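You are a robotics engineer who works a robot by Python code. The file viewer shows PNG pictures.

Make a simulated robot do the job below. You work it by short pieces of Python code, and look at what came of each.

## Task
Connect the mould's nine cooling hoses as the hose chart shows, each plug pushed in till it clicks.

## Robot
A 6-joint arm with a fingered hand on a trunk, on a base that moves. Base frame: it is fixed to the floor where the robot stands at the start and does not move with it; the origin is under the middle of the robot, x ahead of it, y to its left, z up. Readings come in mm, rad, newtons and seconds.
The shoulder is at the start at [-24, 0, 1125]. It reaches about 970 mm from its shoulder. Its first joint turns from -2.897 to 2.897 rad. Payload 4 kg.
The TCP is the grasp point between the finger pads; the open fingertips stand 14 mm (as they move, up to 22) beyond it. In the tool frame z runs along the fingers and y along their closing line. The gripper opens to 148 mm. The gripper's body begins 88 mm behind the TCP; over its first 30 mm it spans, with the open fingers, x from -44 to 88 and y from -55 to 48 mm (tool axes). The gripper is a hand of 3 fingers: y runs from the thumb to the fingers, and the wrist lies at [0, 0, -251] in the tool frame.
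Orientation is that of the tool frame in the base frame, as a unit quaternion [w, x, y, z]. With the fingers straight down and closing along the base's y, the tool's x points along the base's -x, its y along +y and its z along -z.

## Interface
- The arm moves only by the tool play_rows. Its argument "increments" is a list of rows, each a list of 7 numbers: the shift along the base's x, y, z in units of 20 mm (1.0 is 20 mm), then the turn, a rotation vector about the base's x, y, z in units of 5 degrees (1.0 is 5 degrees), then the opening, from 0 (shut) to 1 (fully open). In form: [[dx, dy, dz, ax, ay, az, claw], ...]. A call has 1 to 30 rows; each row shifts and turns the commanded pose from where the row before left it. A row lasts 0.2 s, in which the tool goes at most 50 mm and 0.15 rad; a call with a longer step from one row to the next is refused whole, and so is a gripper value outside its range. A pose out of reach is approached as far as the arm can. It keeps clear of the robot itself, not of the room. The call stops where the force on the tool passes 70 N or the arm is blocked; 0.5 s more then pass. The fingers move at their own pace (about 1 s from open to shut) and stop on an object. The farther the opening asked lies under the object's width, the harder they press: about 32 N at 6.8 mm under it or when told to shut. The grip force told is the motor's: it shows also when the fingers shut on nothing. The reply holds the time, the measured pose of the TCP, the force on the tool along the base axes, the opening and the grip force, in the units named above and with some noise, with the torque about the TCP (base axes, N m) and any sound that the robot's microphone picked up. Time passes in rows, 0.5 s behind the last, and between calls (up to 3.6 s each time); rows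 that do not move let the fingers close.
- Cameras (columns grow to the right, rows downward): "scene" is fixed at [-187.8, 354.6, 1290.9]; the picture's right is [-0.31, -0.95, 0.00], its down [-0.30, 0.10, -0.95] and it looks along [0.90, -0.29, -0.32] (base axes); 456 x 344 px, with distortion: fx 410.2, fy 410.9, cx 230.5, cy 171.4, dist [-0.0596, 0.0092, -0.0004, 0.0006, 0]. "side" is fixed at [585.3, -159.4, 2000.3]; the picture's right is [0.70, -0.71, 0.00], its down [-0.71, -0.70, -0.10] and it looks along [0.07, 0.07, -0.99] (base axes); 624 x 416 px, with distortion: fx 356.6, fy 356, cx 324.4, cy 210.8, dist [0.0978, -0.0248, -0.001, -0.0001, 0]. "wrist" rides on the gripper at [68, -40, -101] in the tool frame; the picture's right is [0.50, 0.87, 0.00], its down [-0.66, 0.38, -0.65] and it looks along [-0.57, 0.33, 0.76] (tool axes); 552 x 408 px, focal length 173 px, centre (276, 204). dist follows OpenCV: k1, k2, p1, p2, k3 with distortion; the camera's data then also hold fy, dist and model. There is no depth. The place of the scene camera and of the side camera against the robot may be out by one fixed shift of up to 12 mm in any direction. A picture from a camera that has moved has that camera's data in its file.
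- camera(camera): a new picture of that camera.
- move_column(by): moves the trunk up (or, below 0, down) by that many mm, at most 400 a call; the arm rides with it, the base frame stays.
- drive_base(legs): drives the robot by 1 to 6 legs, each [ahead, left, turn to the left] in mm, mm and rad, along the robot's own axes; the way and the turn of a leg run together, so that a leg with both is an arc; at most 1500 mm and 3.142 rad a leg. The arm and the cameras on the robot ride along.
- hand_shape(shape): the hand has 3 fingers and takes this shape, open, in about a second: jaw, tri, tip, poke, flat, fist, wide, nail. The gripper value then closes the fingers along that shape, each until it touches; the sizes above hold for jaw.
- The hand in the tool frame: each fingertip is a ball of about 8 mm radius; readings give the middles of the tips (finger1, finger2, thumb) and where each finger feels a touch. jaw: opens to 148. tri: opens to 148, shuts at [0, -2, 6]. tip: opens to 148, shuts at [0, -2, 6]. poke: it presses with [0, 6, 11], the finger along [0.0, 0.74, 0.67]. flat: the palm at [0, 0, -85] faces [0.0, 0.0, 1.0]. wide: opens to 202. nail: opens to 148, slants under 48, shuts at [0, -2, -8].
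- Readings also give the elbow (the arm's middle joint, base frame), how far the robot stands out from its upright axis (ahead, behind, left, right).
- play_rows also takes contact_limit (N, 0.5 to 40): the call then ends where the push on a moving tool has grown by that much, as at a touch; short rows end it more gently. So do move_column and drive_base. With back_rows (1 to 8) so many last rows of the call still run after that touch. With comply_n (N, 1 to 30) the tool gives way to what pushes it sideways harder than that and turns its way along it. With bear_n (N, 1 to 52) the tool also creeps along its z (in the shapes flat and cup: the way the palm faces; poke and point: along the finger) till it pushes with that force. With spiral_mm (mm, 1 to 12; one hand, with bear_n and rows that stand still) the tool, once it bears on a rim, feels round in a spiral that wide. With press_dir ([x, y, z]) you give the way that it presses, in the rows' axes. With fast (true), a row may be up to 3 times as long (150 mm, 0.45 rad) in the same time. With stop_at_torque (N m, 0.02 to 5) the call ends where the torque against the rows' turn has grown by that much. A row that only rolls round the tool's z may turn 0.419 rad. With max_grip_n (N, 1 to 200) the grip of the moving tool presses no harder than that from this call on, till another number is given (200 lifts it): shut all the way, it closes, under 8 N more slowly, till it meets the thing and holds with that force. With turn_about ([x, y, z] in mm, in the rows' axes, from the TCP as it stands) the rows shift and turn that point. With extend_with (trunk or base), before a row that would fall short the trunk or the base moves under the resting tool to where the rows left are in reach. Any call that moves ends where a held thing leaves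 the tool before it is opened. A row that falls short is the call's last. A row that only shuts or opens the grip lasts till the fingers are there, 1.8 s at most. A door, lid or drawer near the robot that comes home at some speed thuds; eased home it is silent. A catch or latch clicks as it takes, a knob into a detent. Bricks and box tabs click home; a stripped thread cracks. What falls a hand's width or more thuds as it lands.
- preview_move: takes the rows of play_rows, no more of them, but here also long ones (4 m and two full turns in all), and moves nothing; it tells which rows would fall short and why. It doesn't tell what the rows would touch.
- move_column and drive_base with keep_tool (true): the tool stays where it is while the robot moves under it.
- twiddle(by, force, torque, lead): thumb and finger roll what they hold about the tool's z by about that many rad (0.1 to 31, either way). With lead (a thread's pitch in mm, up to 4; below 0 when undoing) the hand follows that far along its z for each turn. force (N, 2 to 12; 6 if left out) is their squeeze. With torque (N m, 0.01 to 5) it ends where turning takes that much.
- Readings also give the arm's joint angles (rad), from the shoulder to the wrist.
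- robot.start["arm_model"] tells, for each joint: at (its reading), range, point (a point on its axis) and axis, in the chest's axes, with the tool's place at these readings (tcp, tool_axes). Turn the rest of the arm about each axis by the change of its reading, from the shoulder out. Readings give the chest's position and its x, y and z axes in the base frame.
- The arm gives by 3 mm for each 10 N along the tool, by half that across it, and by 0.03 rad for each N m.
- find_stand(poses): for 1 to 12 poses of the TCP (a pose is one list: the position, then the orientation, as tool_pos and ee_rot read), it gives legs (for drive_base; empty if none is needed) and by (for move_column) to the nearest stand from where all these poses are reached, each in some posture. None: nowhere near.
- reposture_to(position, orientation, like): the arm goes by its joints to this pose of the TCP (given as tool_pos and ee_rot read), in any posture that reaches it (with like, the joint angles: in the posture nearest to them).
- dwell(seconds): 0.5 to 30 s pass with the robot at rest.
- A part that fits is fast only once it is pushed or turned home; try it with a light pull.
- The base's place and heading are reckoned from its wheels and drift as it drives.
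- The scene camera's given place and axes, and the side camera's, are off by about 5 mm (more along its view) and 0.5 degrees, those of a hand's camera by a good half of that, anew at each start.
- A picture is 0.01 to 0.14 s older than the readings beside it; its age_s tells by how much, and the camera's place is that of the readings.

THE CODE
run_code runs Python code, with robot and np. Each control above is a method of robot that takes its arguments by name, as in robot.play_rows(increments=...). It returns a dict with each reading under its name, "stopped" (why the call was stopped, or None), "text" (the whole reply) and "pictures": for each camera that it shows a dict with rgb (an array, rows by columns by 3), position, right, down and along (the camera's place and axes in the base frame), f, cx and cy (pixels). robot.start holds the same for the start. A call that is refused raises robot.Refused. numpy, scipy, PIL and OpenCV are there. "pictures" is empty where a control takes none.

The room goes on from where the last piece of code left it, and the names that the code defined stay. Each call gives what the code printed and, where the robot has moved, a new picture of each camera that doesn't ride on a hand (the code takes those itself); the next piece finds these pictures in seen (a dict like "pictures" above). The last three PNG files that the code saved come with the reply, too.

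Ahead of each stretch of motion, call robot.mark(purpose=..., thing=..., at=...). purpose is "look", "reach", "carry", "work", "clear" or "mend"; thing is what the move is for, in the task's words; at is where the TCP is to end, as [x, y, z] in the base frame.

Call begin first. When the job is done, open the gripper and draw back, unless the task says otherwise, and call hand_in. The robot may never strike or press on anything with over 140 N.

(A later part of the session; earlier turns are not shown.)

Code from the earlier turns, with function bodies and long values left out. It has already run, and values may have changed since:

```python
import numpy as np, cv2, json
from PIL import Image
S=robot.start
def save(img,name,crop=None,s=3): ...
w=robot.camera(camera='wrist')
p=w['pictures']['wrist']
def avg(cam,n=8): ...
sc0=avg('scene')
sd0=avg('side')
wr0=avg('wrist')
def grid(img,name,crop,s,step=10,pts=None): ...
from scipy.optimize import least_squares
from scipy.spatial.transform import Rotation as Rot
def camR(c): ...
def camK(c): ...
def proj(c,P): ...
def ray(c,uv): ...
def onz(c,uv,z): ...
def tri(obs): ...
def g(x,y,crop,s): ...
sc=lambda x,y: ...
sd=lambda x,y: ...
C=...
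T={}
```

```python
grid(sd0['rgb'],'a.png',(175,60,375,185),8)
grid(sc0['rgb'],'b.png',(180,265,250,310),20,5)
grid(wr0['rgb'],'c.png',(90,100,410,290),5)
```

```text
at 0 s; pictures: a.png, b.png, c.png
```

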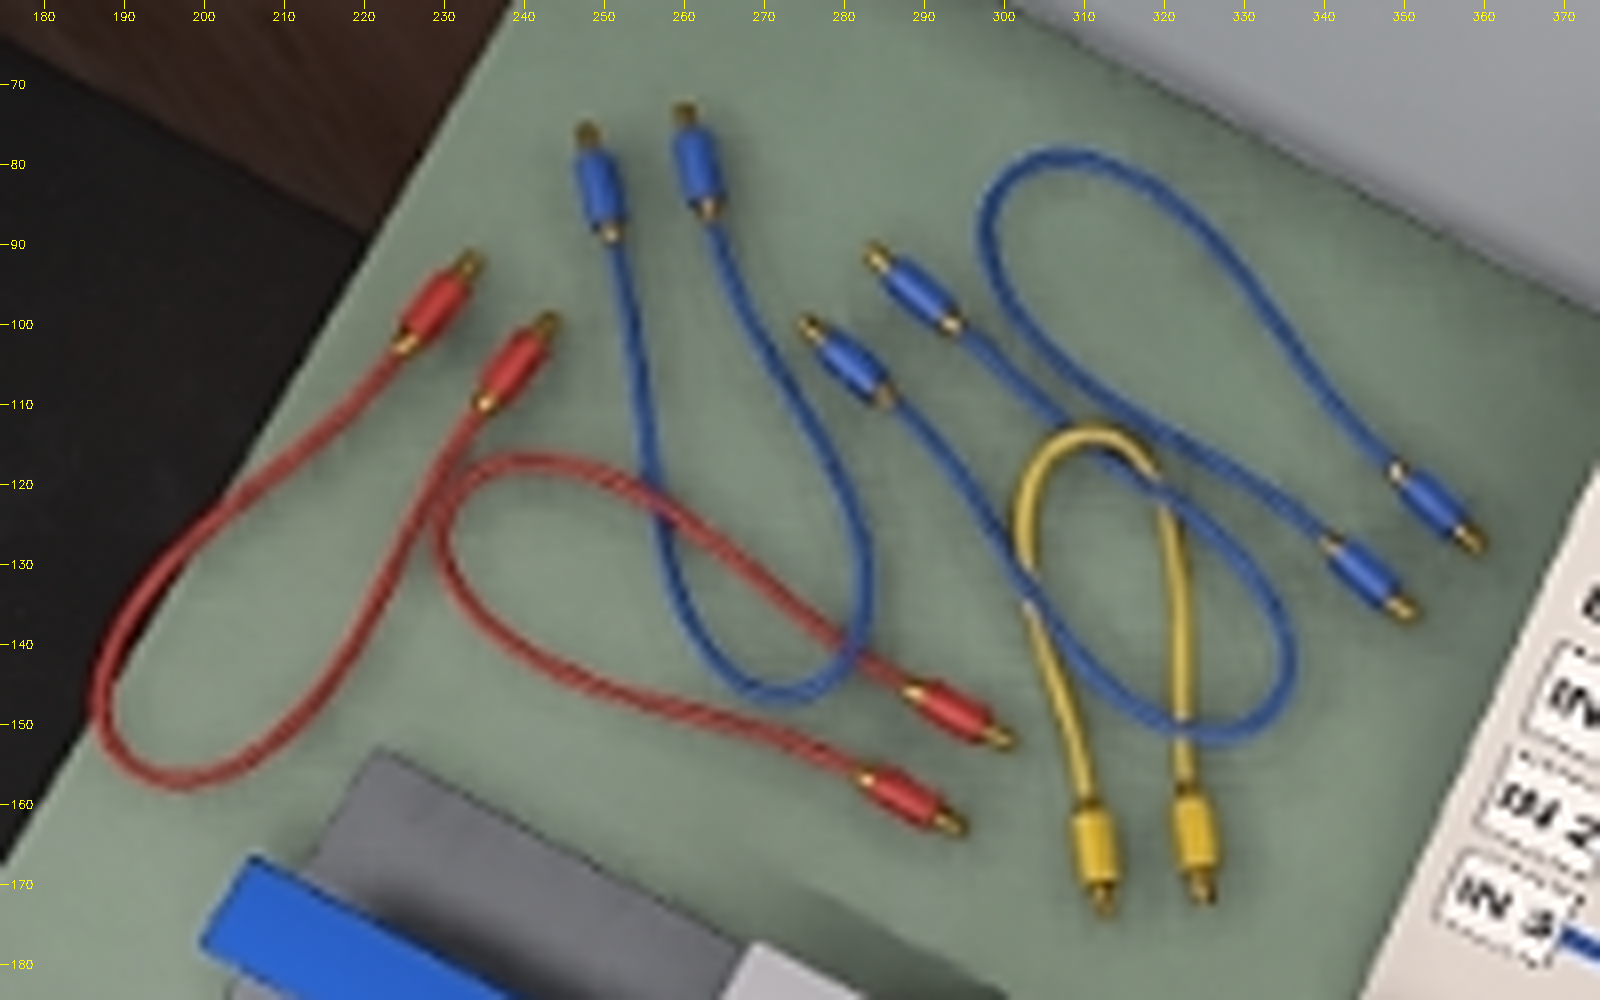

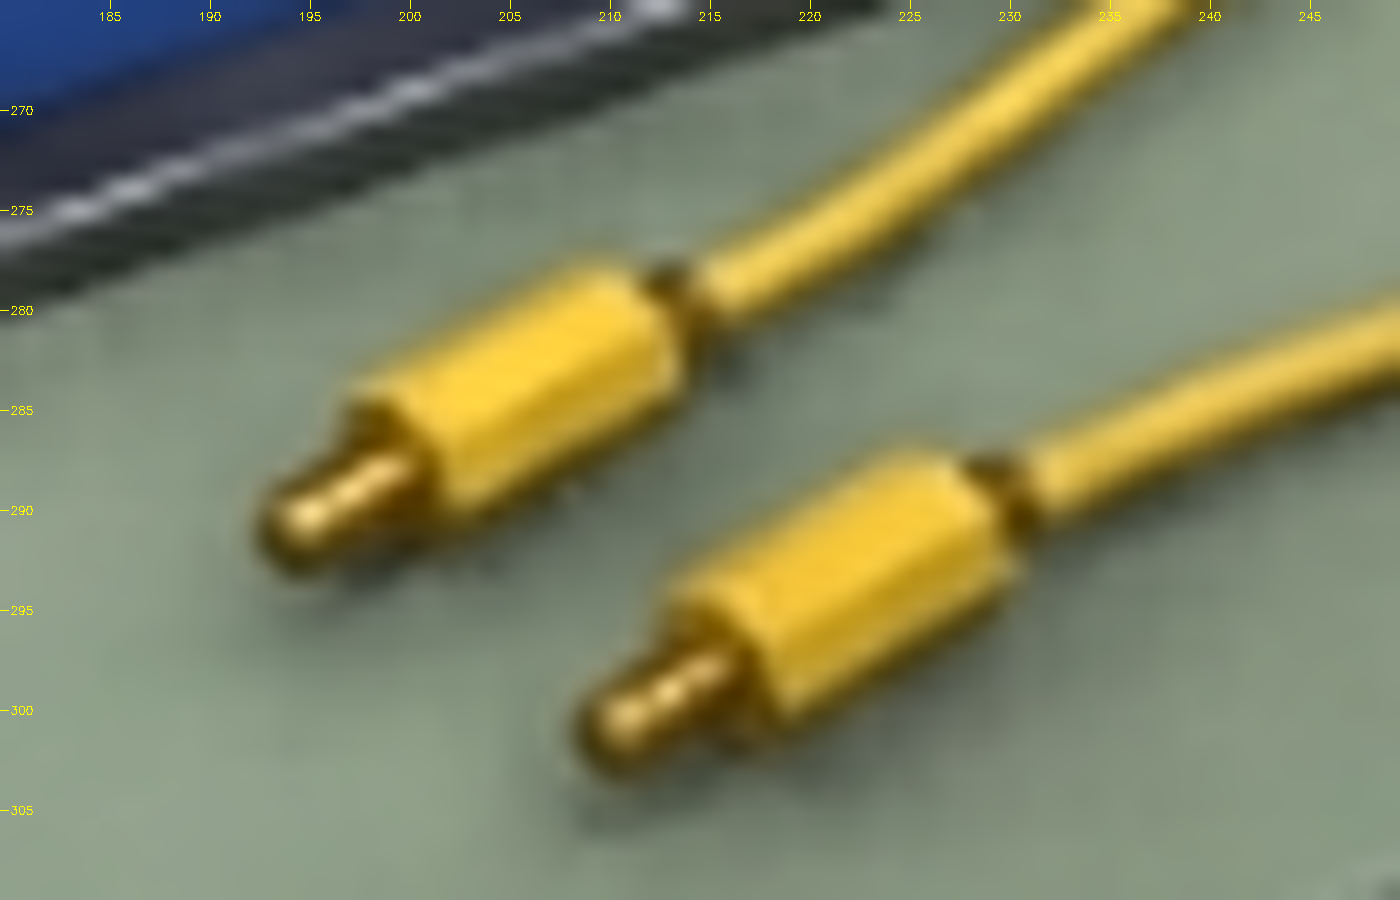

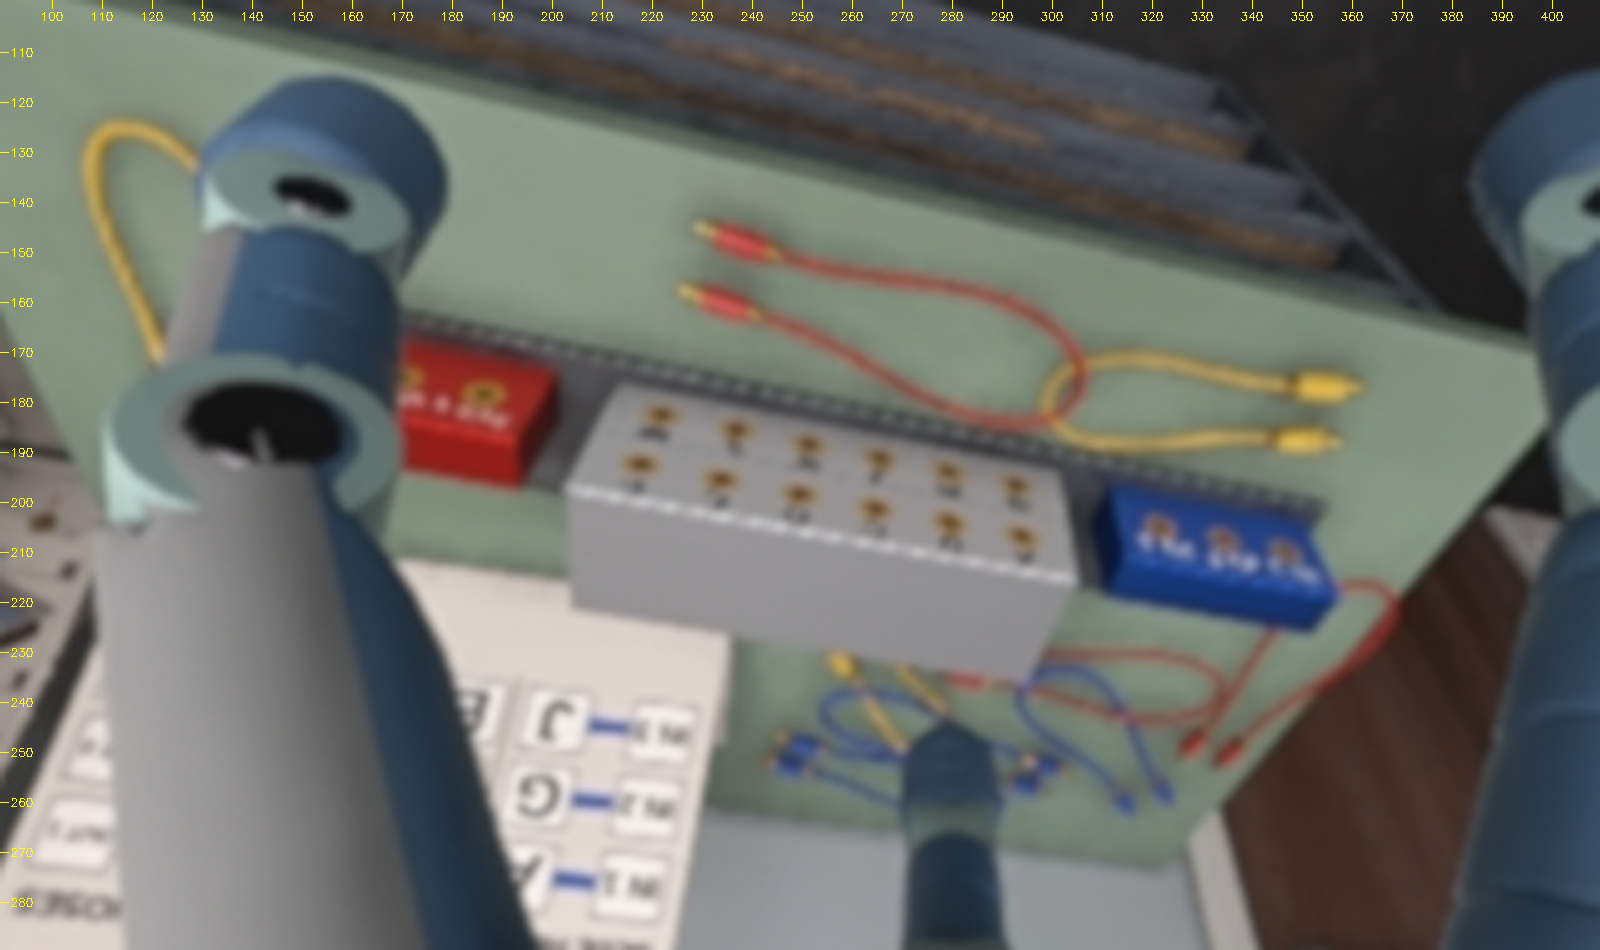

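```python
wr=lambda x,y:g(x,y,(90,100),5)
SOCK_SC={'A':(799,366),'B':(899,338),'C':(993,311),'D':(1083,285),'E':(1167,260),'F':(1247,236),'G':(794,497),'H':(893,464),'J':(986,434),'K':(1074,405),'L':(1157,377),'M':(1235,352),
'IN1':(316,609),'IN2':(442,570),'IN3':(561,533),'OUT1':(1396,268),'OUT2':(1464,247),'OUT3':(1528,227)}
SOCK_WR={'F':(640,465),'E':(721,481),'D':(799,496),'C':(875,511),'B':(949,524),'A':(1021,539),'M':(660,415),'L':(736,430),'K':(808,445),'J':(880,460),'H':(948,473),'G':(1015,486),'OUT1':(483,394),'IN3':(1160,528),'IN2':(1222,540),'IN1':(1285,552)}
CW={'mFL':(1077,579),'mFR':(567,487),'mBR':(571,607),'mBL':(1030,680),'r1':(724,303),'r2':(740,243),'y1':(1303,441)}
names=['ox','oy','zt','yaw','W','D','H','p','z1','z2','mo','mp','mz','mW','mD','mH','mn']
x0=np.array([565,-63,858,0.278,290,97,115,45,40,88,255,45,58,150,40,85,0.])
def model(x):
    ox,oy,zt,yaw,W,D,H,p,z1,z2,mo,mp,mz,mW,mD,mH,mn=x
    n=np.array([np.cos(yaw),np.sin(yaw),0]);l=np.array([-n[1],n[0],0]);O=np.array([ox,oy,zt])
    f=lambda a,b,c:O+a*n+b*l+np.array([0,0,c])
    M={}
    for i,k in enumerate('ABCDEF'):M[k]=f(0,(2.5-i)*p,z2)
    for i,k in enumerate('GHJKLM'):M[k]=f(0,(2.5-i)*p,z1)
    for i in range(3):
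        M['IN%d'%(i+1)]=f(mn,mo+(1-i)*mp,mz);M['OUT%d'%(i+1)]=f(mn,-mo+(1-i)*mp,mz)
    for s,b in(('L',1),('R',-1)):
        M['mF'+s]=f(0,b*W/2,H);M['mB'+s]=f(D,b*W/2,H)
        M['bF'+s]=f(mn,mo+b*mW/2,mH);M['bB'+s]=f(mn+mD,mo+b*mW/2,mH)
        M['rF'+s]=f(mn,-mo+b*mW/2,mH);M['rB'+s]=f(mn+mD,-mo+b*mW/2,mH)
    return M
def adj(c,d):
    q=dict(c);R=Rot.from_rotvec(d[3:6]).as_matrix()
    q['position']=c['position']+d[:3]
    for k in('right','down','along'):q[k]=R@c[k]
    return q
free=['y1','r1','r2','r3','r4']
OBS=[]
for k,(a,b) in C.items():
    if k[0]!='p': OBS+=[(0,k,a),(1,k,b)]
for k,v in SOCK_SC.items():OBS.append((0,k,sc(*v)))
for k,v in SOCK_WR.items():OBS.append((2,k,wr(*v)))
for k,v in CW.items():OBS.append((2,k,wr(*v)))
def res(x,show=False):
    M=model(x[:17]); sh=x[35:38]
    for i,k in enumerate(free):M[k]=np.r_[x[38+2*i:40+2*i],x[2]+8]
    cs=[adj(sc0,x[17:23]+np.r_[sh,0,0,0]),adj(sd0,x[23:29]+np.r_[sh,0,0,0]),adj(wr0,x[29:35])]
    r=[]
    for ci,k,uv in OBS:
        e=proj(cs[ci],M[k])[0]-uv; r+=list(e/0.35)
        if show and np.abs(e).max()>.5:print(ci,k,e)
    r+=list(x[17:20]/4)+list(x[20:23]/.006)+list(x[23:26]/4)+list(x[26:29]/.006)+list(x[29:32]/2)+list(x[32:35]/.004)+list(sh/6)
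    return np.array(r)
X0=np.r_[x0,np.zeros(21),np.concatenate([T[k][:2] for k in free])]
sol=least_squares(res,X0,loss='soft_l1',x_scale='jac');XB=sol.x;res(XB,True)
print(dict(zip(names,XB[:17].round(3))));print(XB[17:23],XB[23:29],XB[29:35],XB[35:38],np.degrees(XB[20:23]),np.degrees(XB[26:29]),np.degrees(XB[32:35]))
DSC=XB[17:23]+np.r_[XB[35:38],0,0,0];DSD=XB[23:29]+np.r_[XB[35:38],0,0,0]
SC=adj(sc0,DSC);SD=adj(sd0,DSD)
O=XB[:3].copy();YAW=XB[3];nM=np.array([np.cos(YAW),np.sin(YAW),0]);lM=np.array([-nM[1],nM[0],0]);ZT=O[2]
RM=np.c_[nM,lM,[0,0,1]]
toM=lambda P:(np.array(P)-O)@RM
frM=lambda p:O+np.array(p,float)@RM.T
s8=lambda x,y:g(x,y,(175,60),8)
PL={'Ra1':(s8(475,257),s8(404,345)),'Ra2':(s8(552,317),s8(485,402)),'Ba1':(s8(586,125),s8(610,233)),'Ba2':(s8(684,106),s8(709,208)),
'Bb1':(s8(802,320),s8(885,397)),'Bb2':(s8(868,249),s8(953,323)),'Bc1':(s8(1415,617),s8(1332,545)),'Bc2':(s8(1482,548),s8(1398,472)),
'Rb1':(s8(966,830),s8(866,779)),'Rb2':(s8(1012,744),s8(912,692)),'Ya1':(s8(1105,912),s8(1090,802)),'Ya2':(s8(1205,902),s8(1188,790)),
'Yb1':(sd(123,382),sd(207,404)),'Yb2':(sd(99,456),sd(180,477)),'Rc1':(sd(836,778),sd(765,727)),'Rc2':(sd(790,841),sd(720,792)),'Yc1':(sd(1463,733),sd(1416,806)),'Yc2':(sd(1529,776),sd(1487,849))}
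for k,(a,b) in PL.items():
    A=onz(SD,a,ZT+8);B=onz(SD,b,ZT+8);d=toM(A)-toM(B)
    print(k,'tip',A,'M',toM(A),'len',np.linalg.norm(d).round(1),'dirM',np.degrees(np.arctan2(d[1],d[0])).round(0))
s4=lambda x,y:g(x,y,(140,30),4)
for k,v in dict(FL=(49,706),FR=(1136,1308),BL=(456,22),BR=(1508,563)).items():print('table',k,onz(SD,s4(*v),ZT),toM(onz(SD,s4(*v),ZT)))
for k,v in dict(cBL=(812,633),cBR=(1301,867)).items():print(k,toM(onz(SD,s4(*v),ZT)))
P,e=tri([(SD,s4(940,349)),(SC,g(773,62,(40,80),4))]);print('chart TL',toM(P),e)
P,e=tri([(SD,s4(1579,638)),(SC,g(1170,25,(40,80),4))]);print('chart TR',toM(P),e)
for k in('pFL','pBL'):print(k,toM(tri([(SC,C[k][0]),(SD,C[k][1])])[0]))
print('robot in M',toM([0,0,0]))
```

```text
0 mFL [0.45 0.63]
0 rFL [0.54 0.24]
0 rBR [-1.51 -0.47]
0 y1 [-0.51  0.19]
1 y1 [0.63 0.26]
2 mBL [-0.85  0.32]
{'ox': np.float64(557.834), 'oy': np.float64(-64.727), 'zt': np.float64(862.813), 'yaw': np.float64(0.28), 'W': np.float64(289.589), 'D': np.float64(96.849), 'H': np.float64(111.276), 'p': np.float64(45.227), 'z1': np.float64(32.561), 'z2': np.float64(82.121), 'mo': np.float64(256.02), 'mp': np.float64(45.139), 'mz': np.float64(46.645), 'mW': np.float64(149.973), 'mD': np.float64(37.624), 'mH': np.float64(81.789), 'mn': np.float64(-0.003)}
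[ 0.85 -0.55 -2.11 -0.01  0.   -0.01] [-1.38  0.51  1.6   0.    0.    0.  ] [ 0.12  0.01  0.09 -0.   -0.    0.  ] [-1.07 -0.08 -0.86] [-0.43  0.13 -0.36] [0.1  0.16 0.16] [-0.04 -0.16  0.05]
Ra1 tip [731.56 407.22 870.81] M [297.46 405.51   8.  ] len 46.2 dirM -9.0
Ra2 tip [736.17 367.84 870.81] M [290.99 366.39   8.  ] len 44.3 dirM -8.0
Ba1 tip [801.99 414.81 870.81] M [367.24 393.33   8.  ] len 45.8 dirM 41.0
Ba2 tip [835.82 392.57 870.81] M [393.6 362.6   8. ] len 43.5 dirM 43.0
Bb1 tip [807.06 295.9  870.81] M [339.23 277.65   8.  ] len 46.4 dirM 76.0
Bb2 tip [846.88 297.87 870.81] M [378.04 268.53   8.  ] len 46.2 dirM 77.0
Bc1 tip [895.04  32.72 870.81] M [351.01   0.4    8.  ] len 44.9 dirM -103.0
Bc2 tip [934.35  33.35 870.81] M [388.95  -9.87   8.  ] len 46.3 dirM -104.0
Rb1 tip [705.35  99.88 870.81] M [187.28 117.39   8.  ] len 45.4 dirM -89.0
Rb2 tip [743.35 111.71 870.81] M [227.07 118.25   8.  ] len 45.7 dirM -89.0
Ya1 tip [721.04  36.5  870.81] M [184.84  52.15   8.  ] len 45.4 dirM -144.0
Ya2 tip [752.24  10.82 870.81] M [207.71  18.85   8.  ] len 46.4 dirM -143.0
Yb1 tip [402.4  220.84 870.81] M [-70.4  317.41   8.  ] len 45.3 dirM 104.0
Yb2 tip [366.83 201.06 870.81] M [-110.06  308.24    8.  ] len 43.5 dirM 104.0
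Rc1 tip [ 519.18 -192.45  870.81] M [ -72.46 -112.05    8.  ] len 45.5 dirM -97.0
Rc2 tip [ 479.54 -198.22  870.81] M [-112.15 -106.64    8.  ] len 44.3 dirM -96.0
Yc1 tip [ 765.33 -406.27  870.81] M [ 104.96 -385.6     8.  ] len 45.2 dirM -5.0
Yc2 tip [ 772.99 -444.86  870.81] M [ 101.65 -424.8     8.  ] len 43.6 dirM -3.0
table FL [290.15 322.25 862.81] [-150.24  445.91    0.  ]
table FR [ 558.45 -599.09  862.81] [-147.17 -513.7     0.  ]
table BL [911.8  500.94 862.81] [496.58 445.73   0.  ]
table BR [1180.6  -415.11  862.81] [ 501.6  -508.93    0.  ]
cBL [191.49 -53.93   0.  ]
cBR [ 210.36 -477.32    0.  ]
chart TL [342.85 -48.27 265.66] [array([-0.1, -0.2]), array([0.2, 0. ])]
chart TR [ 361.66 -469.47  265.34] [array([0.1, 0.3]), array([-0.2, -0. ])]
pFL [-15.91 341.7    6.22]
pBL [104.05 340.66   4.46]
robot in M [-518.19  216.46 -862.81]
at 0 s; pictures: none, as the robot has not moved
```

```python
grid(sd0['rgb'],'a.png',(0,230,320,416),5,20)
grid(wr0['rgb'],'b.png',(0,0,552,408),3,20)
for nm,uv in dict(f1=(227,282),f2=(252,308)).items():
    for z in (0,60,150):print(nm,z,onz(SD,uv,z))
AM=S['arm_model']
def quat(R): 
    q=Rot.from_matrix(R).as_quat(); return [q[3],q[0],q[1],q[2]]
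def Rq(q): return Rot.from_quat([q[1],q[2],q[3],q[0]]).as_matrix()
def toolR(az,tilt):
    # plug direction az (base frame, rad); tool tilted 'tilt' from vertical toward the plug's nose, thumb on top
    d=np.array([np.cos(az),np.sin(az),0]);u=np.array([0,0,1.])
    z=np.sin(tilt)*d-np.cos(tilt)*u; y=-(np.cos(tilt)*d+np.sin(tilt)*u); x=np.cross(y,z)
    return np.c_[x,y,z]
for tl in (50,):
  for k,(a,b) in PL.items():
    A=onz(SD,a,ZT+8);B=onz(SD,b,ZT+8);d=(A-B)/np.linalg.norm(A-B)
    R=toolR(np.arctan2(d[1],d[0]),np.radians(tl))
    if k[-1]=='1':
        r=robot.find_stand(poses=[list(A-30*d)+quat(R)]); print(k,r['text'])
```

```text
f1 0 [68.41 91.29  0.  ]
f1 60 [83.84 83.79 60.  ]
f1 150 [106.97  72.54 150.  ]
f2 0 [  67.8  -106.23    0.  ]
f2 60 [  83.24 -107.81   60.  ]
f2 150 [ 106.41 -110.18  150.  ]
Ra1 legs: [[75.0, 75.0, 0.0]]
by: 0.0
Ba1 legs: [[150.0, -75.0, 0.0]]
by: 0.0
Bb1 legs: [[150.0, -75.0, 0.0], [0.0, 0.0, -1.571]]
by: 0.0
Bc1 legs: [[525.0, 675.0, 0.0]]
by: 0.0
Rb1 legs: [[75.0, 150.0, 0.0]]
by: 0.0
Ya1 legs: [[525.0, 675.0, 0.0]]
by: 0.0
Yb1 legs: []
by: 0.0
Rc1 legs: []
by: 0.0
Yc1 legs: [[150.0, -75.0, 0.0]]
by: 0.0
at 0 s; pictures: scene, side, a.png, b.png
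```

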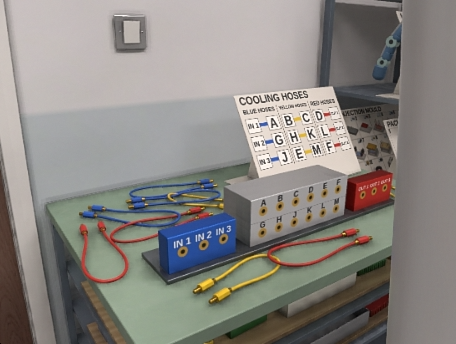

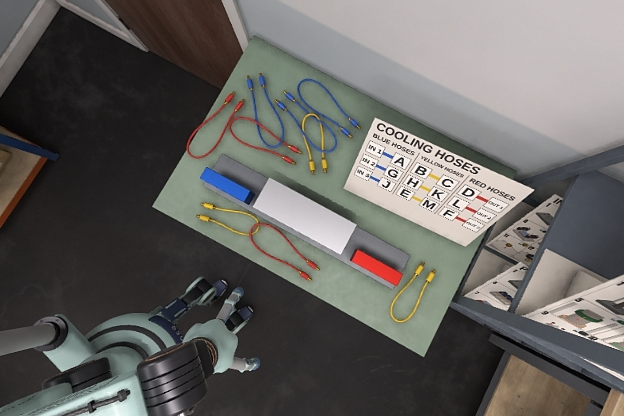

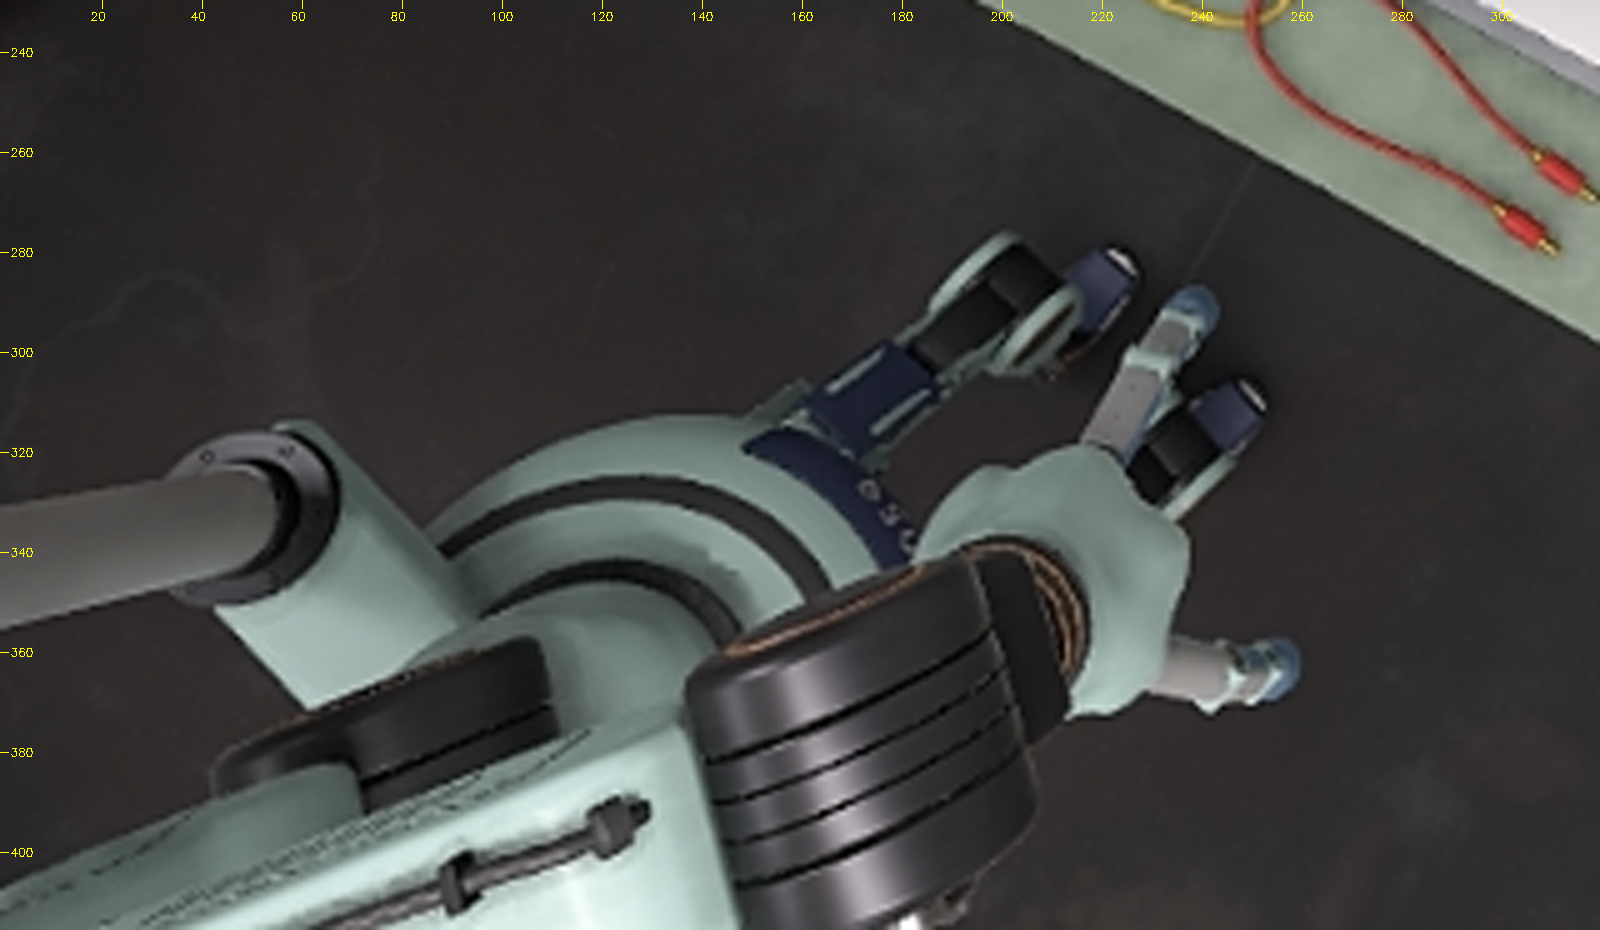

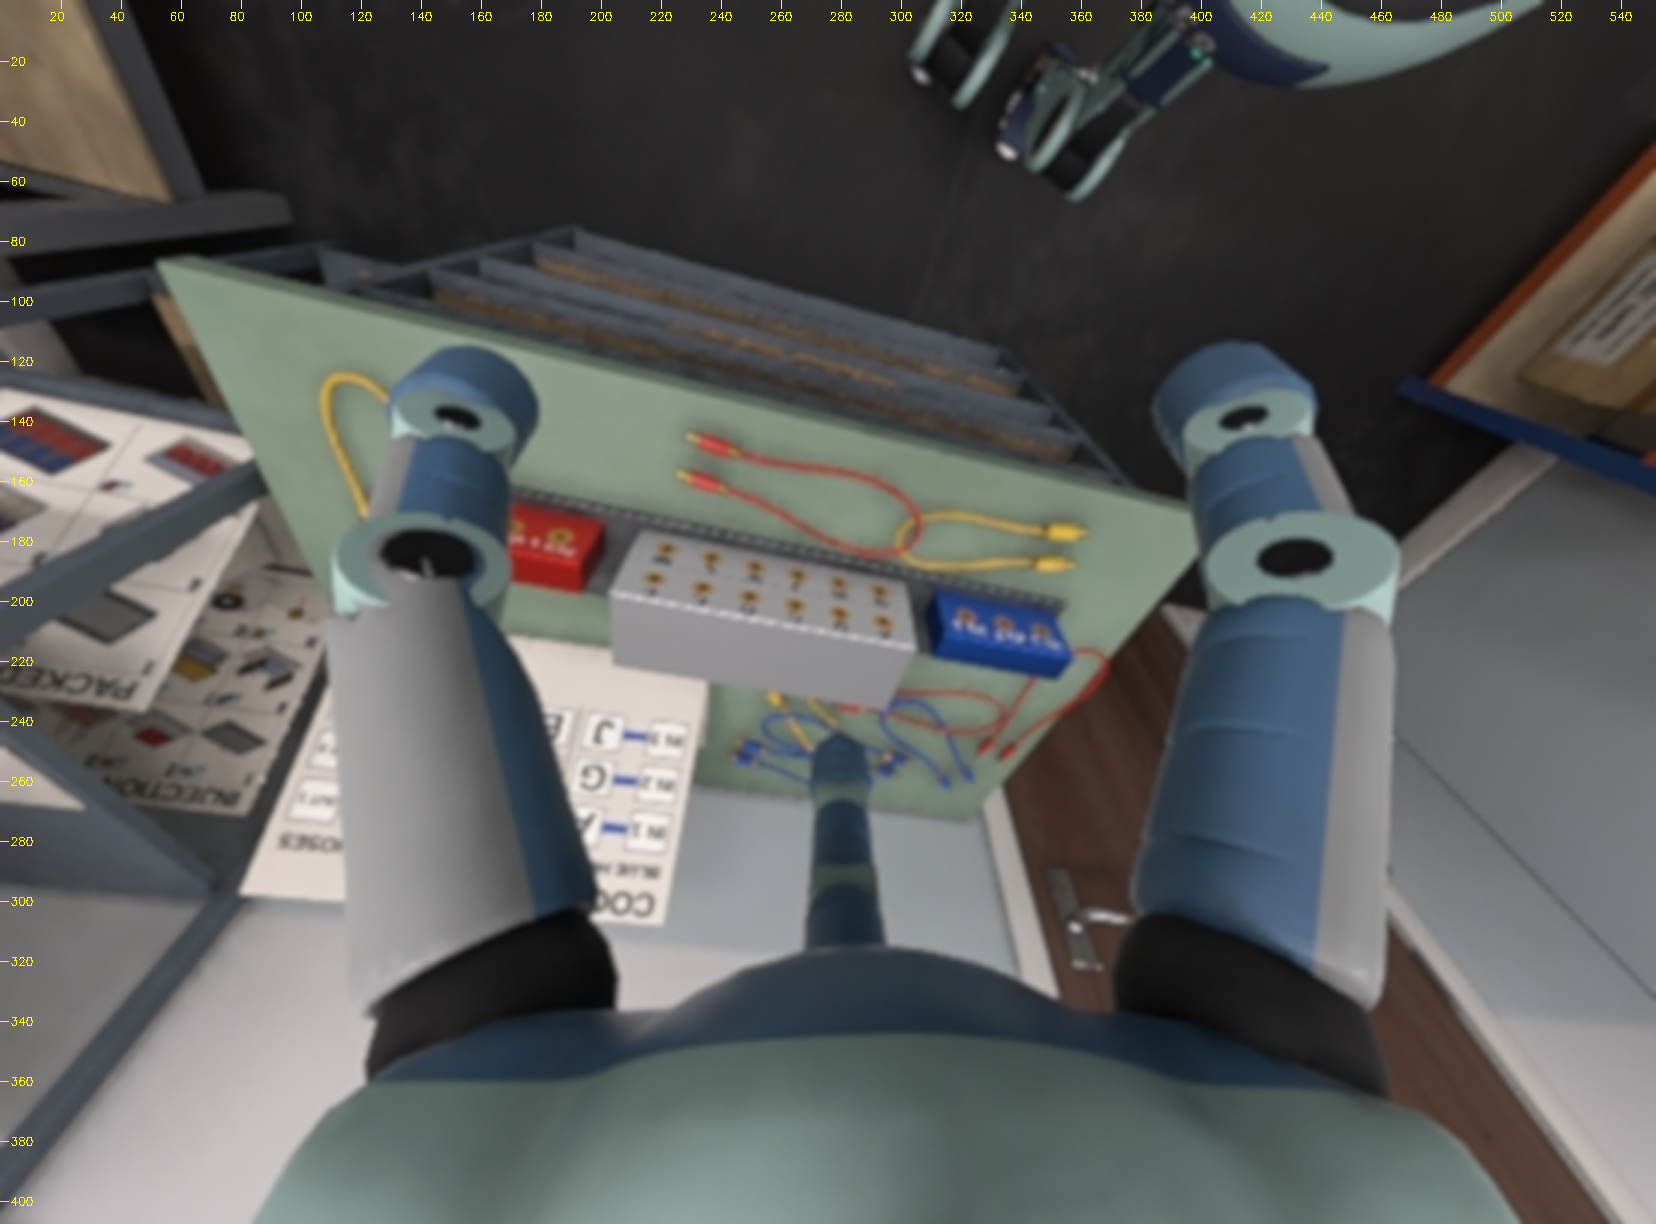

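```python
JI=[0,1,3,4,5,6]
Q0=np.array(AM['at'])[JI];QL=np.array(AM['range'])[JI];JP=np.array(AM['point'],float)[JI];JA=np.array(AM['axis'],float)[JI];JA/=np.linalg.norm(JA,axis=1)[:,None]
def orth(R):
    U,_,V=np.linalg.svd(R);return U@V
TC0=np.array(AM['tcp'],float);TR0=orth(np.array(AM['tool_axes']).T)
def rv(w): return cv2.Rodrigues(np.array(w,float))[0]
def lg(R): return Rot.from_matrix(R).as_rotvec()
def fk(q,ch,full=False):
    R=np.eye(3);t=np.zeros(3);ax=[];pt=[]
    for i in range(6):
        ax.append(R@JA[i]);pt.append(R@JP[i]+t)
        Ri=rv(JA[i]*(q[i]-Q0[i]));ti=JP[i]-Ri@JP[i]
        t=R@ti+t;R=R@Ri
    cp,cR=ch
    P=cp+cR@(R@TC0+t);RR=cR@R@TR0
    if full:return P,RR,np.array(ax)@cR.T,np.array(pt)@cR.T+cp
    return P,RR
def ik(P,R,q,ch,it=60):
    q=np.array(q,float)
    for _ in range(it):
        p,r,ax,pt=fk(q,ch,True)
        e=np.r_[(P-p)/300,lg(R@r.T)]
        if np.linalg.norm(e)<2e-4:break
        J=np.r_[np.cross(ax,p-pt).T/300,ax.T]
        dq=J.T@np.linalg.solve(J@J.T+1e-4*np.eye(6),e)
        q+=dq*min(1,.3/np.abs(dq).max())
    return q,np.linalg.norm(e)
def chest(r): return np.array(r['chest position'],float),orth(np.array(r['chest axes']).T)
def wrapq(q): return (q+np.pi)%(2*np.pi)-np.pi
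def ikall(P,R,ch):
    out=[]
    W=P-251*R[:,2];w=ch[1].T@(W-ch[0])-[30,0,0];j1=-np.arctan2(w[1],w[0])
    for j5,j6 in((0,1),(0,-1),(1.5,1),(-1.5,-1),(-1.5,1),(1.5,-1)):
        for j7 in(-1.5,1.5):
            q,e=ik(P,R,[j1,.5,1.5,j5,j6,j7],ch)
            q=wrapq(q)
            if e<1e-3 and q[2]>0 and not any(np.abs(wrapq(q-o)).max()<.05 for o in out):out.append(q)
        if len(out)>=2:break
    return out
def marg(q): return min((q-QL[:,0]).min(),(QL[:,1]-q).min())
CH0=chest(S)
print(fk(np.array(S['joint angles'])[JI],CH0))
RG=rv([0,0,-2*np.pi/3]) # finger1 on top
print('top finger in tool',RG.T@np.array([0,-1,0]), RG@np.array([0,-1,0]))
def gripR(az,tilt,top='f1'):
    R=toolR(az,tilt)
    return R if top=='th' else R@RG
MOD=model(XB[:17])
for top in('th','f1'):
  print(top)
  for k in('IN1','G','K','M','OUT2'):
    R=gripR(YAW,np.radians(50),top);print(k,[ (q,round(marg(q),2)) for q in ikall(MOD[k]-25*nM,R,CH0)])
  for k in('Rc2','Yb1'):
    a,b=PL[k];A=onz(SD,a,ZT+8);B=onz(SD,b,ZT+8);d=(A-B)/np.linalg.norm(A-B)
    R=gripR(np.arctan2(d[1],d[0]),np.radians(50),top);print(k,[ (q,round(marg(q),2)) for q in ikall(A-30*d,R,CH0)], R@[.866,.5,0])
```

```text
(array([ 317.26, -137.68, 1234.95]), array([[-1., -0.,  0.],
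       [-0.,  1., -0.],
       [-0., -0., -1.]]))
top finger in tool [0.87 0.5  0.  ] [-0.87  0.5   0.  ]
th
IN1 [(array([-0.51,  0.51,  2.38, -2.83,  0.76, -0.13]), np.float64(0.03)), (array([-0.51,  0.51,  2.38,  0.31, -0.76,  3.01]), np.float64(-0.0))]
G [(array([0.05, 0.54, 2.35, 2.77, 0.76, 0.06]), np.float64(0.09)), (array([ 0.05,  0.54,  2.35, -0.37, -0.76, -3.08]), np.float64(-0.07))]
K [(array([ 0.36,  0.61,  2.14, -0.85, -0.7 , -2.83]), np.float64(0.17)), (array([0.36, 0.61, 2.14, 2.29, 0.7 , 0.31]), np.float64(0.43))]
M [(array([ 0.52,  0.69,  1.93, -1.16, -0.69, -2.61]), np.float64(0.39)), (array([0.52, 0.69, 1.93, 1.98, 0.69, 0.53]), np.float64(0.63))]
OUT2 [(array([0.69, 0.85, 1.49, 1.51, 0.75, 0.97]), np.float64(1.08)), (array([ 0.69,  0.85,  1.49, -1.63, -0.75, -2.17]), np.float64(0.83))]
Rc2 [(array([-0.04,  0.72,  1.93, -1.41,  0.88, -0.47]), np.float64(0.64)), (array([-0.04,  0.72,  1.93,  1.73, -0.88,  2.67]), np.float64(0.33))] [-0.91  0.16 -0.38]
Yb1 [(array([-0.05,  0.83,  1.64,  0.82,  1.18,  0.52]), np.float64(0.82)), (array([-0.05,  0.83,  1.64, -2.32, -1.18, -2.62]), np.float64(0.38))] [ 0.91  0.15 -0.38]
f1
IN1 [(array([-0.51,  0.51,  2.38, -2.83,  0.76, -2.23]), np.float64(0.03)), (array([-0.51,  0.51,  2.38,  0.31, -0.76,  0.91]), np.float64(0.18))]
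G [(array([ 0.05,  0.54,  2.35,  2.77,  0.76, -2.03]), np.float64(0.09)), (array([ 0.05,  0.54,  2.35, -0.37, -0.76,  1.11]), np.float64(0.22))]
K [(array([ 0.36,  0.61,  2.14,  2.29,  0.7 , -1.79]), np.float64(0.42)), (array([ 0.36,  0.61,  2.14, -0.85, -0.7 ,  1.35]), np.float64(0.43))]
M [(array([ 0.52,  0.69,  1.93,  1.98,  0.69, -1.56]), np.float64(0.63)), (array([ 0.52,  0.69,  1.93, -1.16, -0.69,  1.58]), np.float64(0.63))]
OUT2 [(array([ 0.69,  0.85,  1.49,  1.51,  0.75, -1.12]), np.float64(1.08)), (array([ 0.69,  0.85,  1.49, -1.63, -0.75,  2.02]), np.float64(0.98))]
Rc2 [(array([-0.04,  0.72,  1.93, -1.41,  0.88, -2.56]), np.float64(0.44)), (array([-0.04,  0.72,  1.93,  1.73, -0.88,  0.58]), np.float64(0.64))] [ 0.11 -0.63  0.77]
Yb1 [(array([-0.05,  0.83,  1.64,  0.82,  1.18, -1.58]), np.float64(0.82)), (array([-0.05,  0.83,  1.64, -2.32, -1.18,  1.57]), np.float64(0.54))] [-0.32  0.56  0.77]
at 0 s; pictures: none, as the robot has not moved
```

```python
from scipy.interpolate import PchipInterpolator, CubicSpline
from scipy.spatial.transform import Slerp
L=S; OPEN=1.0; LOG=[]
ET=np.array([np.sqrt(3)/2,.5,0]);EZ=np.array([0,0,1.]);ES=np.cross(EZ,ET)
UP=np.array([0,0,1.])
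def upd(r,quiet=False):
    global L
    L=r;LOG.append({k:v for k,v in r.items() if k!='pictures'})
    if not quiet:
        skip=('elbow','trunk travel','stands out','chest','shape','robot x','ee_rot','time')
        print(' | '.join(l for l in r['text'].split('\n') if not l.startswith(skip)))
    return r
def pose(r=None):
    r=r or L;return np.array(r['tool_pos'],float),Rq(r['ee_rot'])
def qnow(): return np.array(L['joint angles'])[JI]
def mkpath(wps,v=35,w=.12,start=None,ease=True):
    P0,R0=start or pose()
    Ps=np.array([P0]+[np.array(p,float) for p,_ in wps]);Rs=[R0]
    for _,r in wps:Rs.append(Rs[-1] if r is None else r)
    d=[max(np.linalg.norm(Ps[i+1]-Ps[i])/v,np.linalg.norm(lg(Rs[i+1]@Rs[i].T))/w,1e-3) for i in range(len(wps))]
    t=np.r_[0,np.cumsum(d)]
    f=PchipInterpolator(t,Ps) if len(wps)>1 else (lambda s:Ps[0]+np.outer(s/t[-1],Ps[1]-Ps[0]))
    sl=Slerp(t,Rot.from_matrix(Rs))
    ss=np.linspace(0,t[-1],600);pp=f(ss);rr=sl(ss)
    dd=np.maximum(np.linalg.norm(np.diff(pp,axis=0),axis=1)/v,(rr[1:]*rr[:-1].inv()).magnitude()/w)+1e-9
    cum=np.r_[0,np.cumsum(dd)];tot=cum[-1]
    n=max(1,int(np.ceil(tot+(1.6 if ease and tot>1.5 else 0))))
    wt=np.ones(n)
    if ease and n>=4:wt[0]=wt[-1]=.4;wt[1]=wt[-2]=.8
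    s=np.interp(np.r_[0,np.cumsum(wt)]/wt.sum()*tot,cum,ss);s=np.clip(s,0,t[-1])
    return f(s),sl(s).as_matrix()
def torows(Ps,Rs,op):
    n=len(Ps)-1;ops=np.full(n,op) if np.isscalar(op) else op
    return [list(map(float,np.r_[(Ps[i+1]-Ps[i])/20,lg(Rs[i+1]@Rs[i].T)/np.radians(5),ops[i]])) for i in range(n)]
def chk(Ps,Rs,q=None,ch=None,verbose=True):
    q=qnow() if q is None else q;ch=ch or chest(L);qs=[q];em=0
    for p,r in zip(Ps[1:],Rs[1:]):
        q,e=ik(p,r,q,ch);qs.append(q);em=max(em,e)
    qs=np.array(qs);m=min(marg(x) for x in qs);st=np.abs(np.diff(qs,axis=0)).max()
    if verbose:print('rows',len(Ps)-1,'ikerr %.4f margin %.2f maxstep %.2f minJ6 %.2f'%(em,m,st,np.abs(qs[:,4]).min()),'qend',qs[-1])
    return em<2e-3 and m>0.01,qs
def go(wps,op=None,v=35,w=.12,dry=False,quiet=False,ease=True,force=False,**kw):
    global OPEN
    Ps,Rs=mkpath(wps,v,w,ease=ease);ok,qs=chk(Ps,Rs,verbose=(dry or not quiet))
    if dry:return Ps,Rs,qs
    if not ok and not force:raise Exception('path not ok')
    if op is not None:OPEN=op
    rows=torows(Ps,Rs,OPEN)
    for i in range(0,len(rows),30):
        r=upd(robot.play_rows(increments=rows[i:i+30],**kw),quiet)
        if r['stopped']:
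            print('STOPPED',r['stopped']);break
    return r
def pin_t(r=18.5): return -r/2*ET+6*EZ
def tcp_for(pin,R): return np.array(pin)-R@pin_t()
def pinch(r=None):
    P,R=pose(r);return P+R@pin_t()
TILT=np.radians(50)
a,b=PL['Rc2'];A=onz(SD,a,ZT+8);B=onz(SD,b,ZT+8);d=(A-B)/np.linalg.norm(A-B)
Rg=gripR(np.arctan2(d[1],d[0]),TILT);Pg=tcp_for(A-36*d,Rg)
Ppre=Pg+np.array([0,0,130])-30*d
sols=ikall(Ppre,Rg,CH0);print(sols)
qb=[q for q in sols if q[4]<0][0]
robot.mark(purpose='reach',thing='red hose, first plug',at=list(map(float,Pg)))
r=upd(robot.reposture_to(position=list(map(float,Ppre)),orientation=list(map(float,quat(Rg))),like=list(map(float,np.insert(qb,2,0)))))
w1=avg('wrist',4)
r=go([(Pg+[0,0,55]-8*d,Rg)],op=32/148,v=14)
w2=avg('wrist',4)
grid(w1['rgb'],'a.png',(0,0,552,408),2,20);grid(w2['rgb'],'b.png',(0,0,552,408),3,20,proj(w2,[A,B]))
```

```text
[array([-0.12,  0.41,  1.96, -1.16,  1.01, -2.88]), array([-0.12,  0.41,  1.96,  1.98, -1.01,  0.27])]
tool_pos: [467.1, -133.7, 1011.5] | wrist_force: [0.7, 0.5, -0.6] | moment: [0.01, 0.02, -0.03] | grip_width: 148.0 | gripper_force: 0.1 | fingertips: [[70.9, 41.1, 6.0], [-70.9, 41.7, 6.7], [0.2, -82.1, 6.1]] | joint angles: [-0.122, 0.407, 0.0, 1.967, 1.977, -1.011, 0.272]
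rows 8 ikerr 0.0001 margin 0.60 maxstep 0.03 minJ6 0.92 qend [-0.07  0.57  1.96  1.85 -0.92  0.44]
tool_pos: [472.5, -157.1, 938.2] | wrist_force: [-0.2, 1.0, 0.3] | moment: [-0.01, 0.01, 0.01] | grip_width: 37.5 | gripper_force: 12.6 | fingertips: [[21.2, 13.0, 6.1], [-21.6, 12.6, 5.6], [0.0, -28.8, 6.4]] | joint angles: [-0.07, 0.564, 0.0, 1.963, 1.848, -0.92, 0.433] | joints allow a turn about the tool's z of: [2.443, -3.316]
at 6 s; pictures: scene, side, a.png, b.png
```

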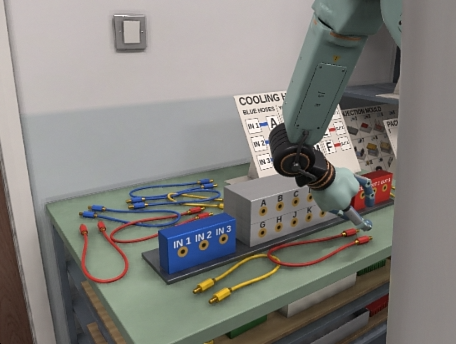

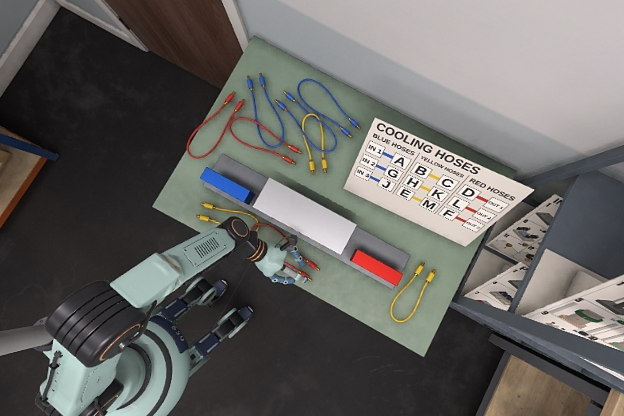

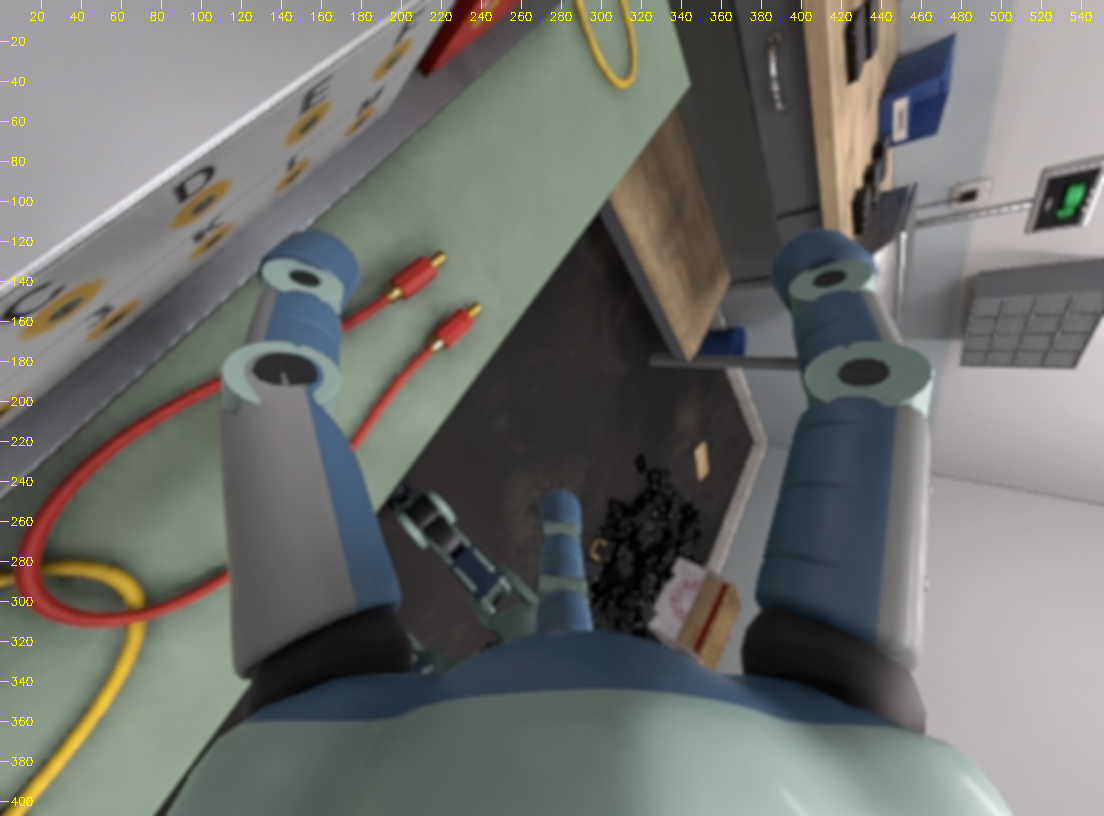

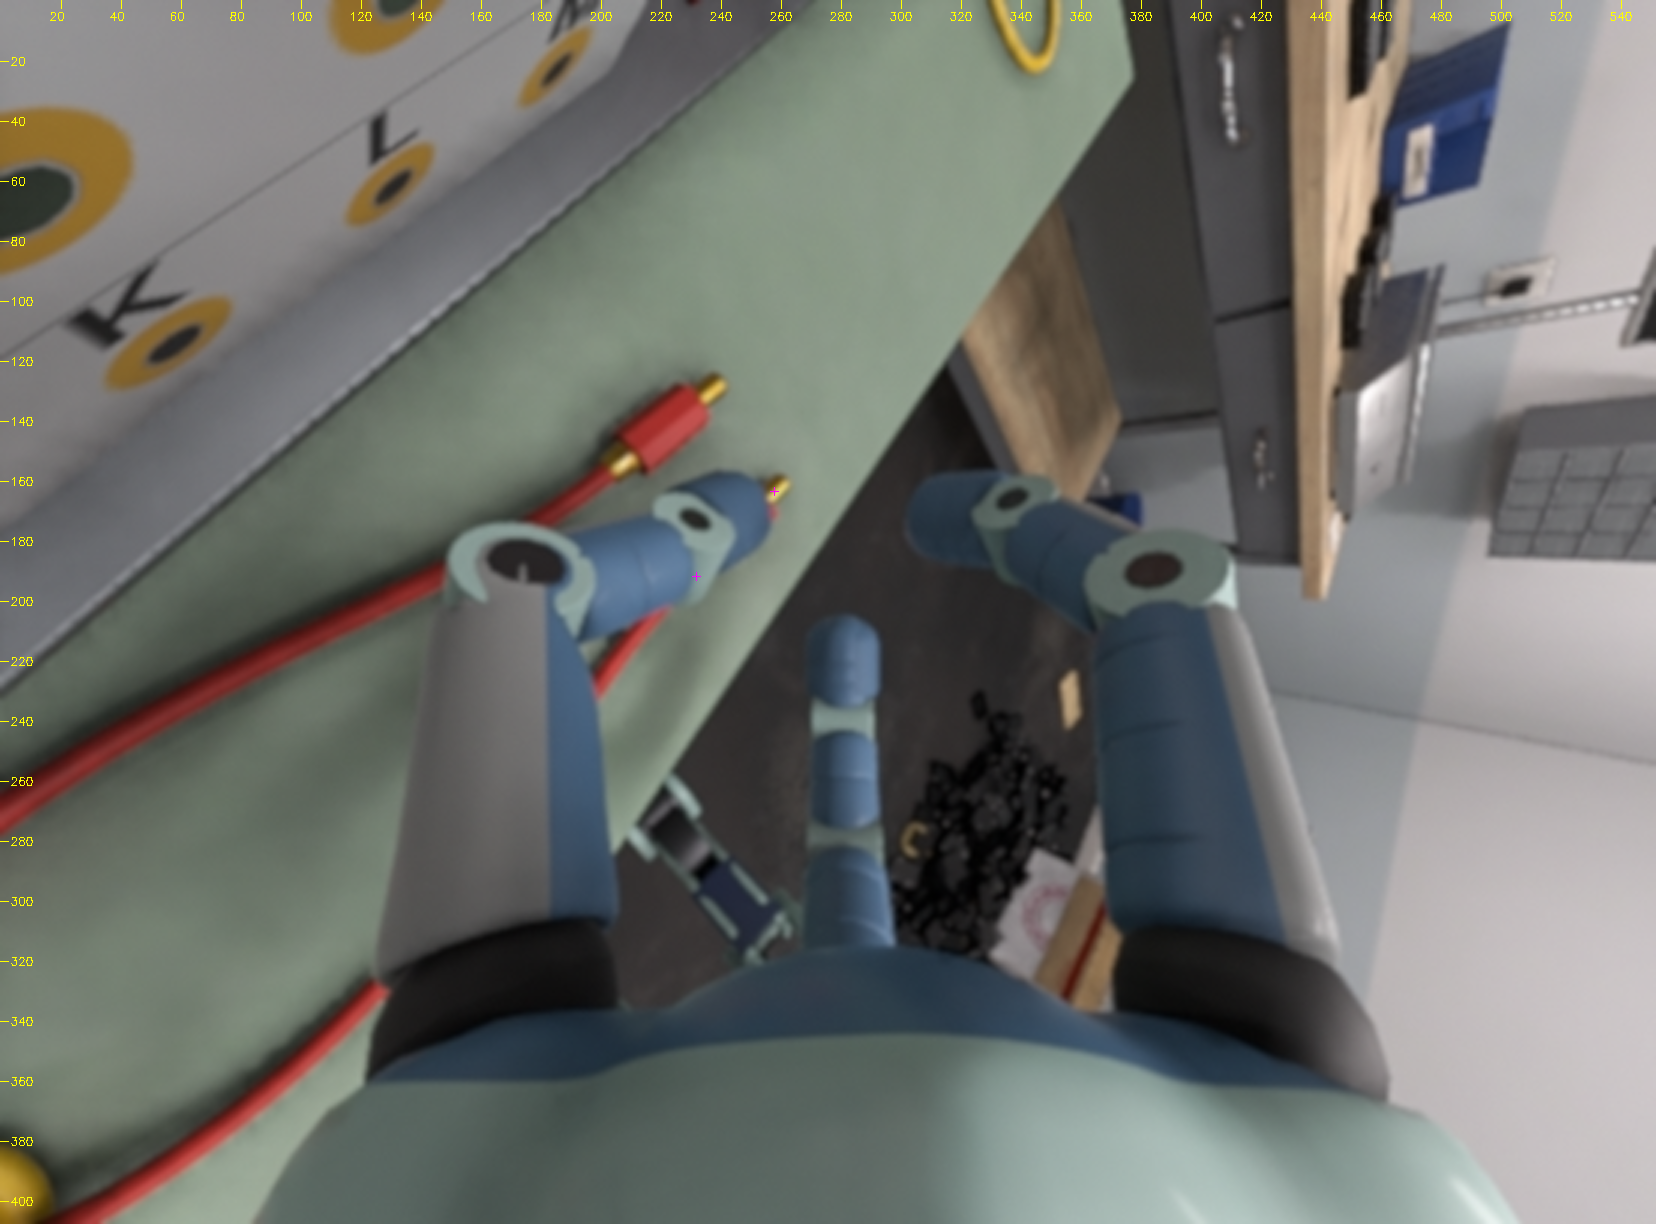

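```python
print(L['text'])
def rect(c,org,ex,ey,w,h,res=.25):
    xs=np.arange(-w/2,w/2,res)+res/2;ys=np.arange(-h/2,h/2,res)+res/2
    X,Y=np.meshgrid(xs,ys);P=org+X.reshape(-1,1)*ex+Y.reshape(-1,1)*ey
    uv=proj(c,P).astype(np.float32).reshape(len(ys),len(xs),2)
    beh=((P-c['position'])@c['along']).reshape(len(ys),len(xs))<5;uv[beh]=-10
    return cv2.remap(c['rgb'],uv[...,0],uv[...,1],cv2.INTER_CUBIC)
a=rect(w1,frM([0,0,55]),-lM,-UP,320,130,.25);b=rect(w2,frM([0,0,55]),-lM,-UP,320,130,.25)
Image.fromarray(np.vstack([a,b])).save('a.png')
cc=frM([-90,-90,8])
a=rect(w1,cc,-lM,-nM,100,100,.15);b=rect(w2,cc,-lM,-nM,100,100,.15)
Image.fromarray(np.hstack([a,b])).save('b.png')
s1=avg('side',2);s2=avg('scene',2)
Image.fromarray(np.hstack([grid(s1['rgb'],None,(220,210,330,300),8),grid(s2['rgb'],None,(290,150,400,240),8)])).save('c.png')
print(toM(w2['position']))
```

```text
time: 5.6
tool_pos: [472.5, -157.1, 938.2]
ee_rot: [0.343, 0.823, -0.381, 0.244]
wrist_force: [-0.2, 1.0, 0.3]
moment: [-0.01, 0.01, 0.01]
grip_width: 37.5
gripper_force: 12.6
shape: jaw
fingertips: [[21.2, 13.0, 6.1], [-21.6, 12.6, 5.6], [0.0, -28.8, 6.4]]
joint angles: [-0.07, 0.564, 0.0, 1.963, 1.848, -0.92, 0.433]
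elbow: [247.8, 18.3, 1388.6]
joints allow a turn about the tool's z of: [2.443, -3.316]
trunk travel left (down, up): [-275.0, 42.0]
robot x, y, heading: [-1.9, -1.9, 0.003]
stands out: [557.0, 278.0, 350.0, 260.0]
chest position: [-54.2, -0.1, 1129.9]
chest axes: [[0.9912, 0.0, -0.1322], [0.0, 1.0, 0.0], [0.1322, 0.0, 0.9912]]
[-34.38 -20.26 171.09]
at 6 s; pictures: a.png, b.png, c.png
```

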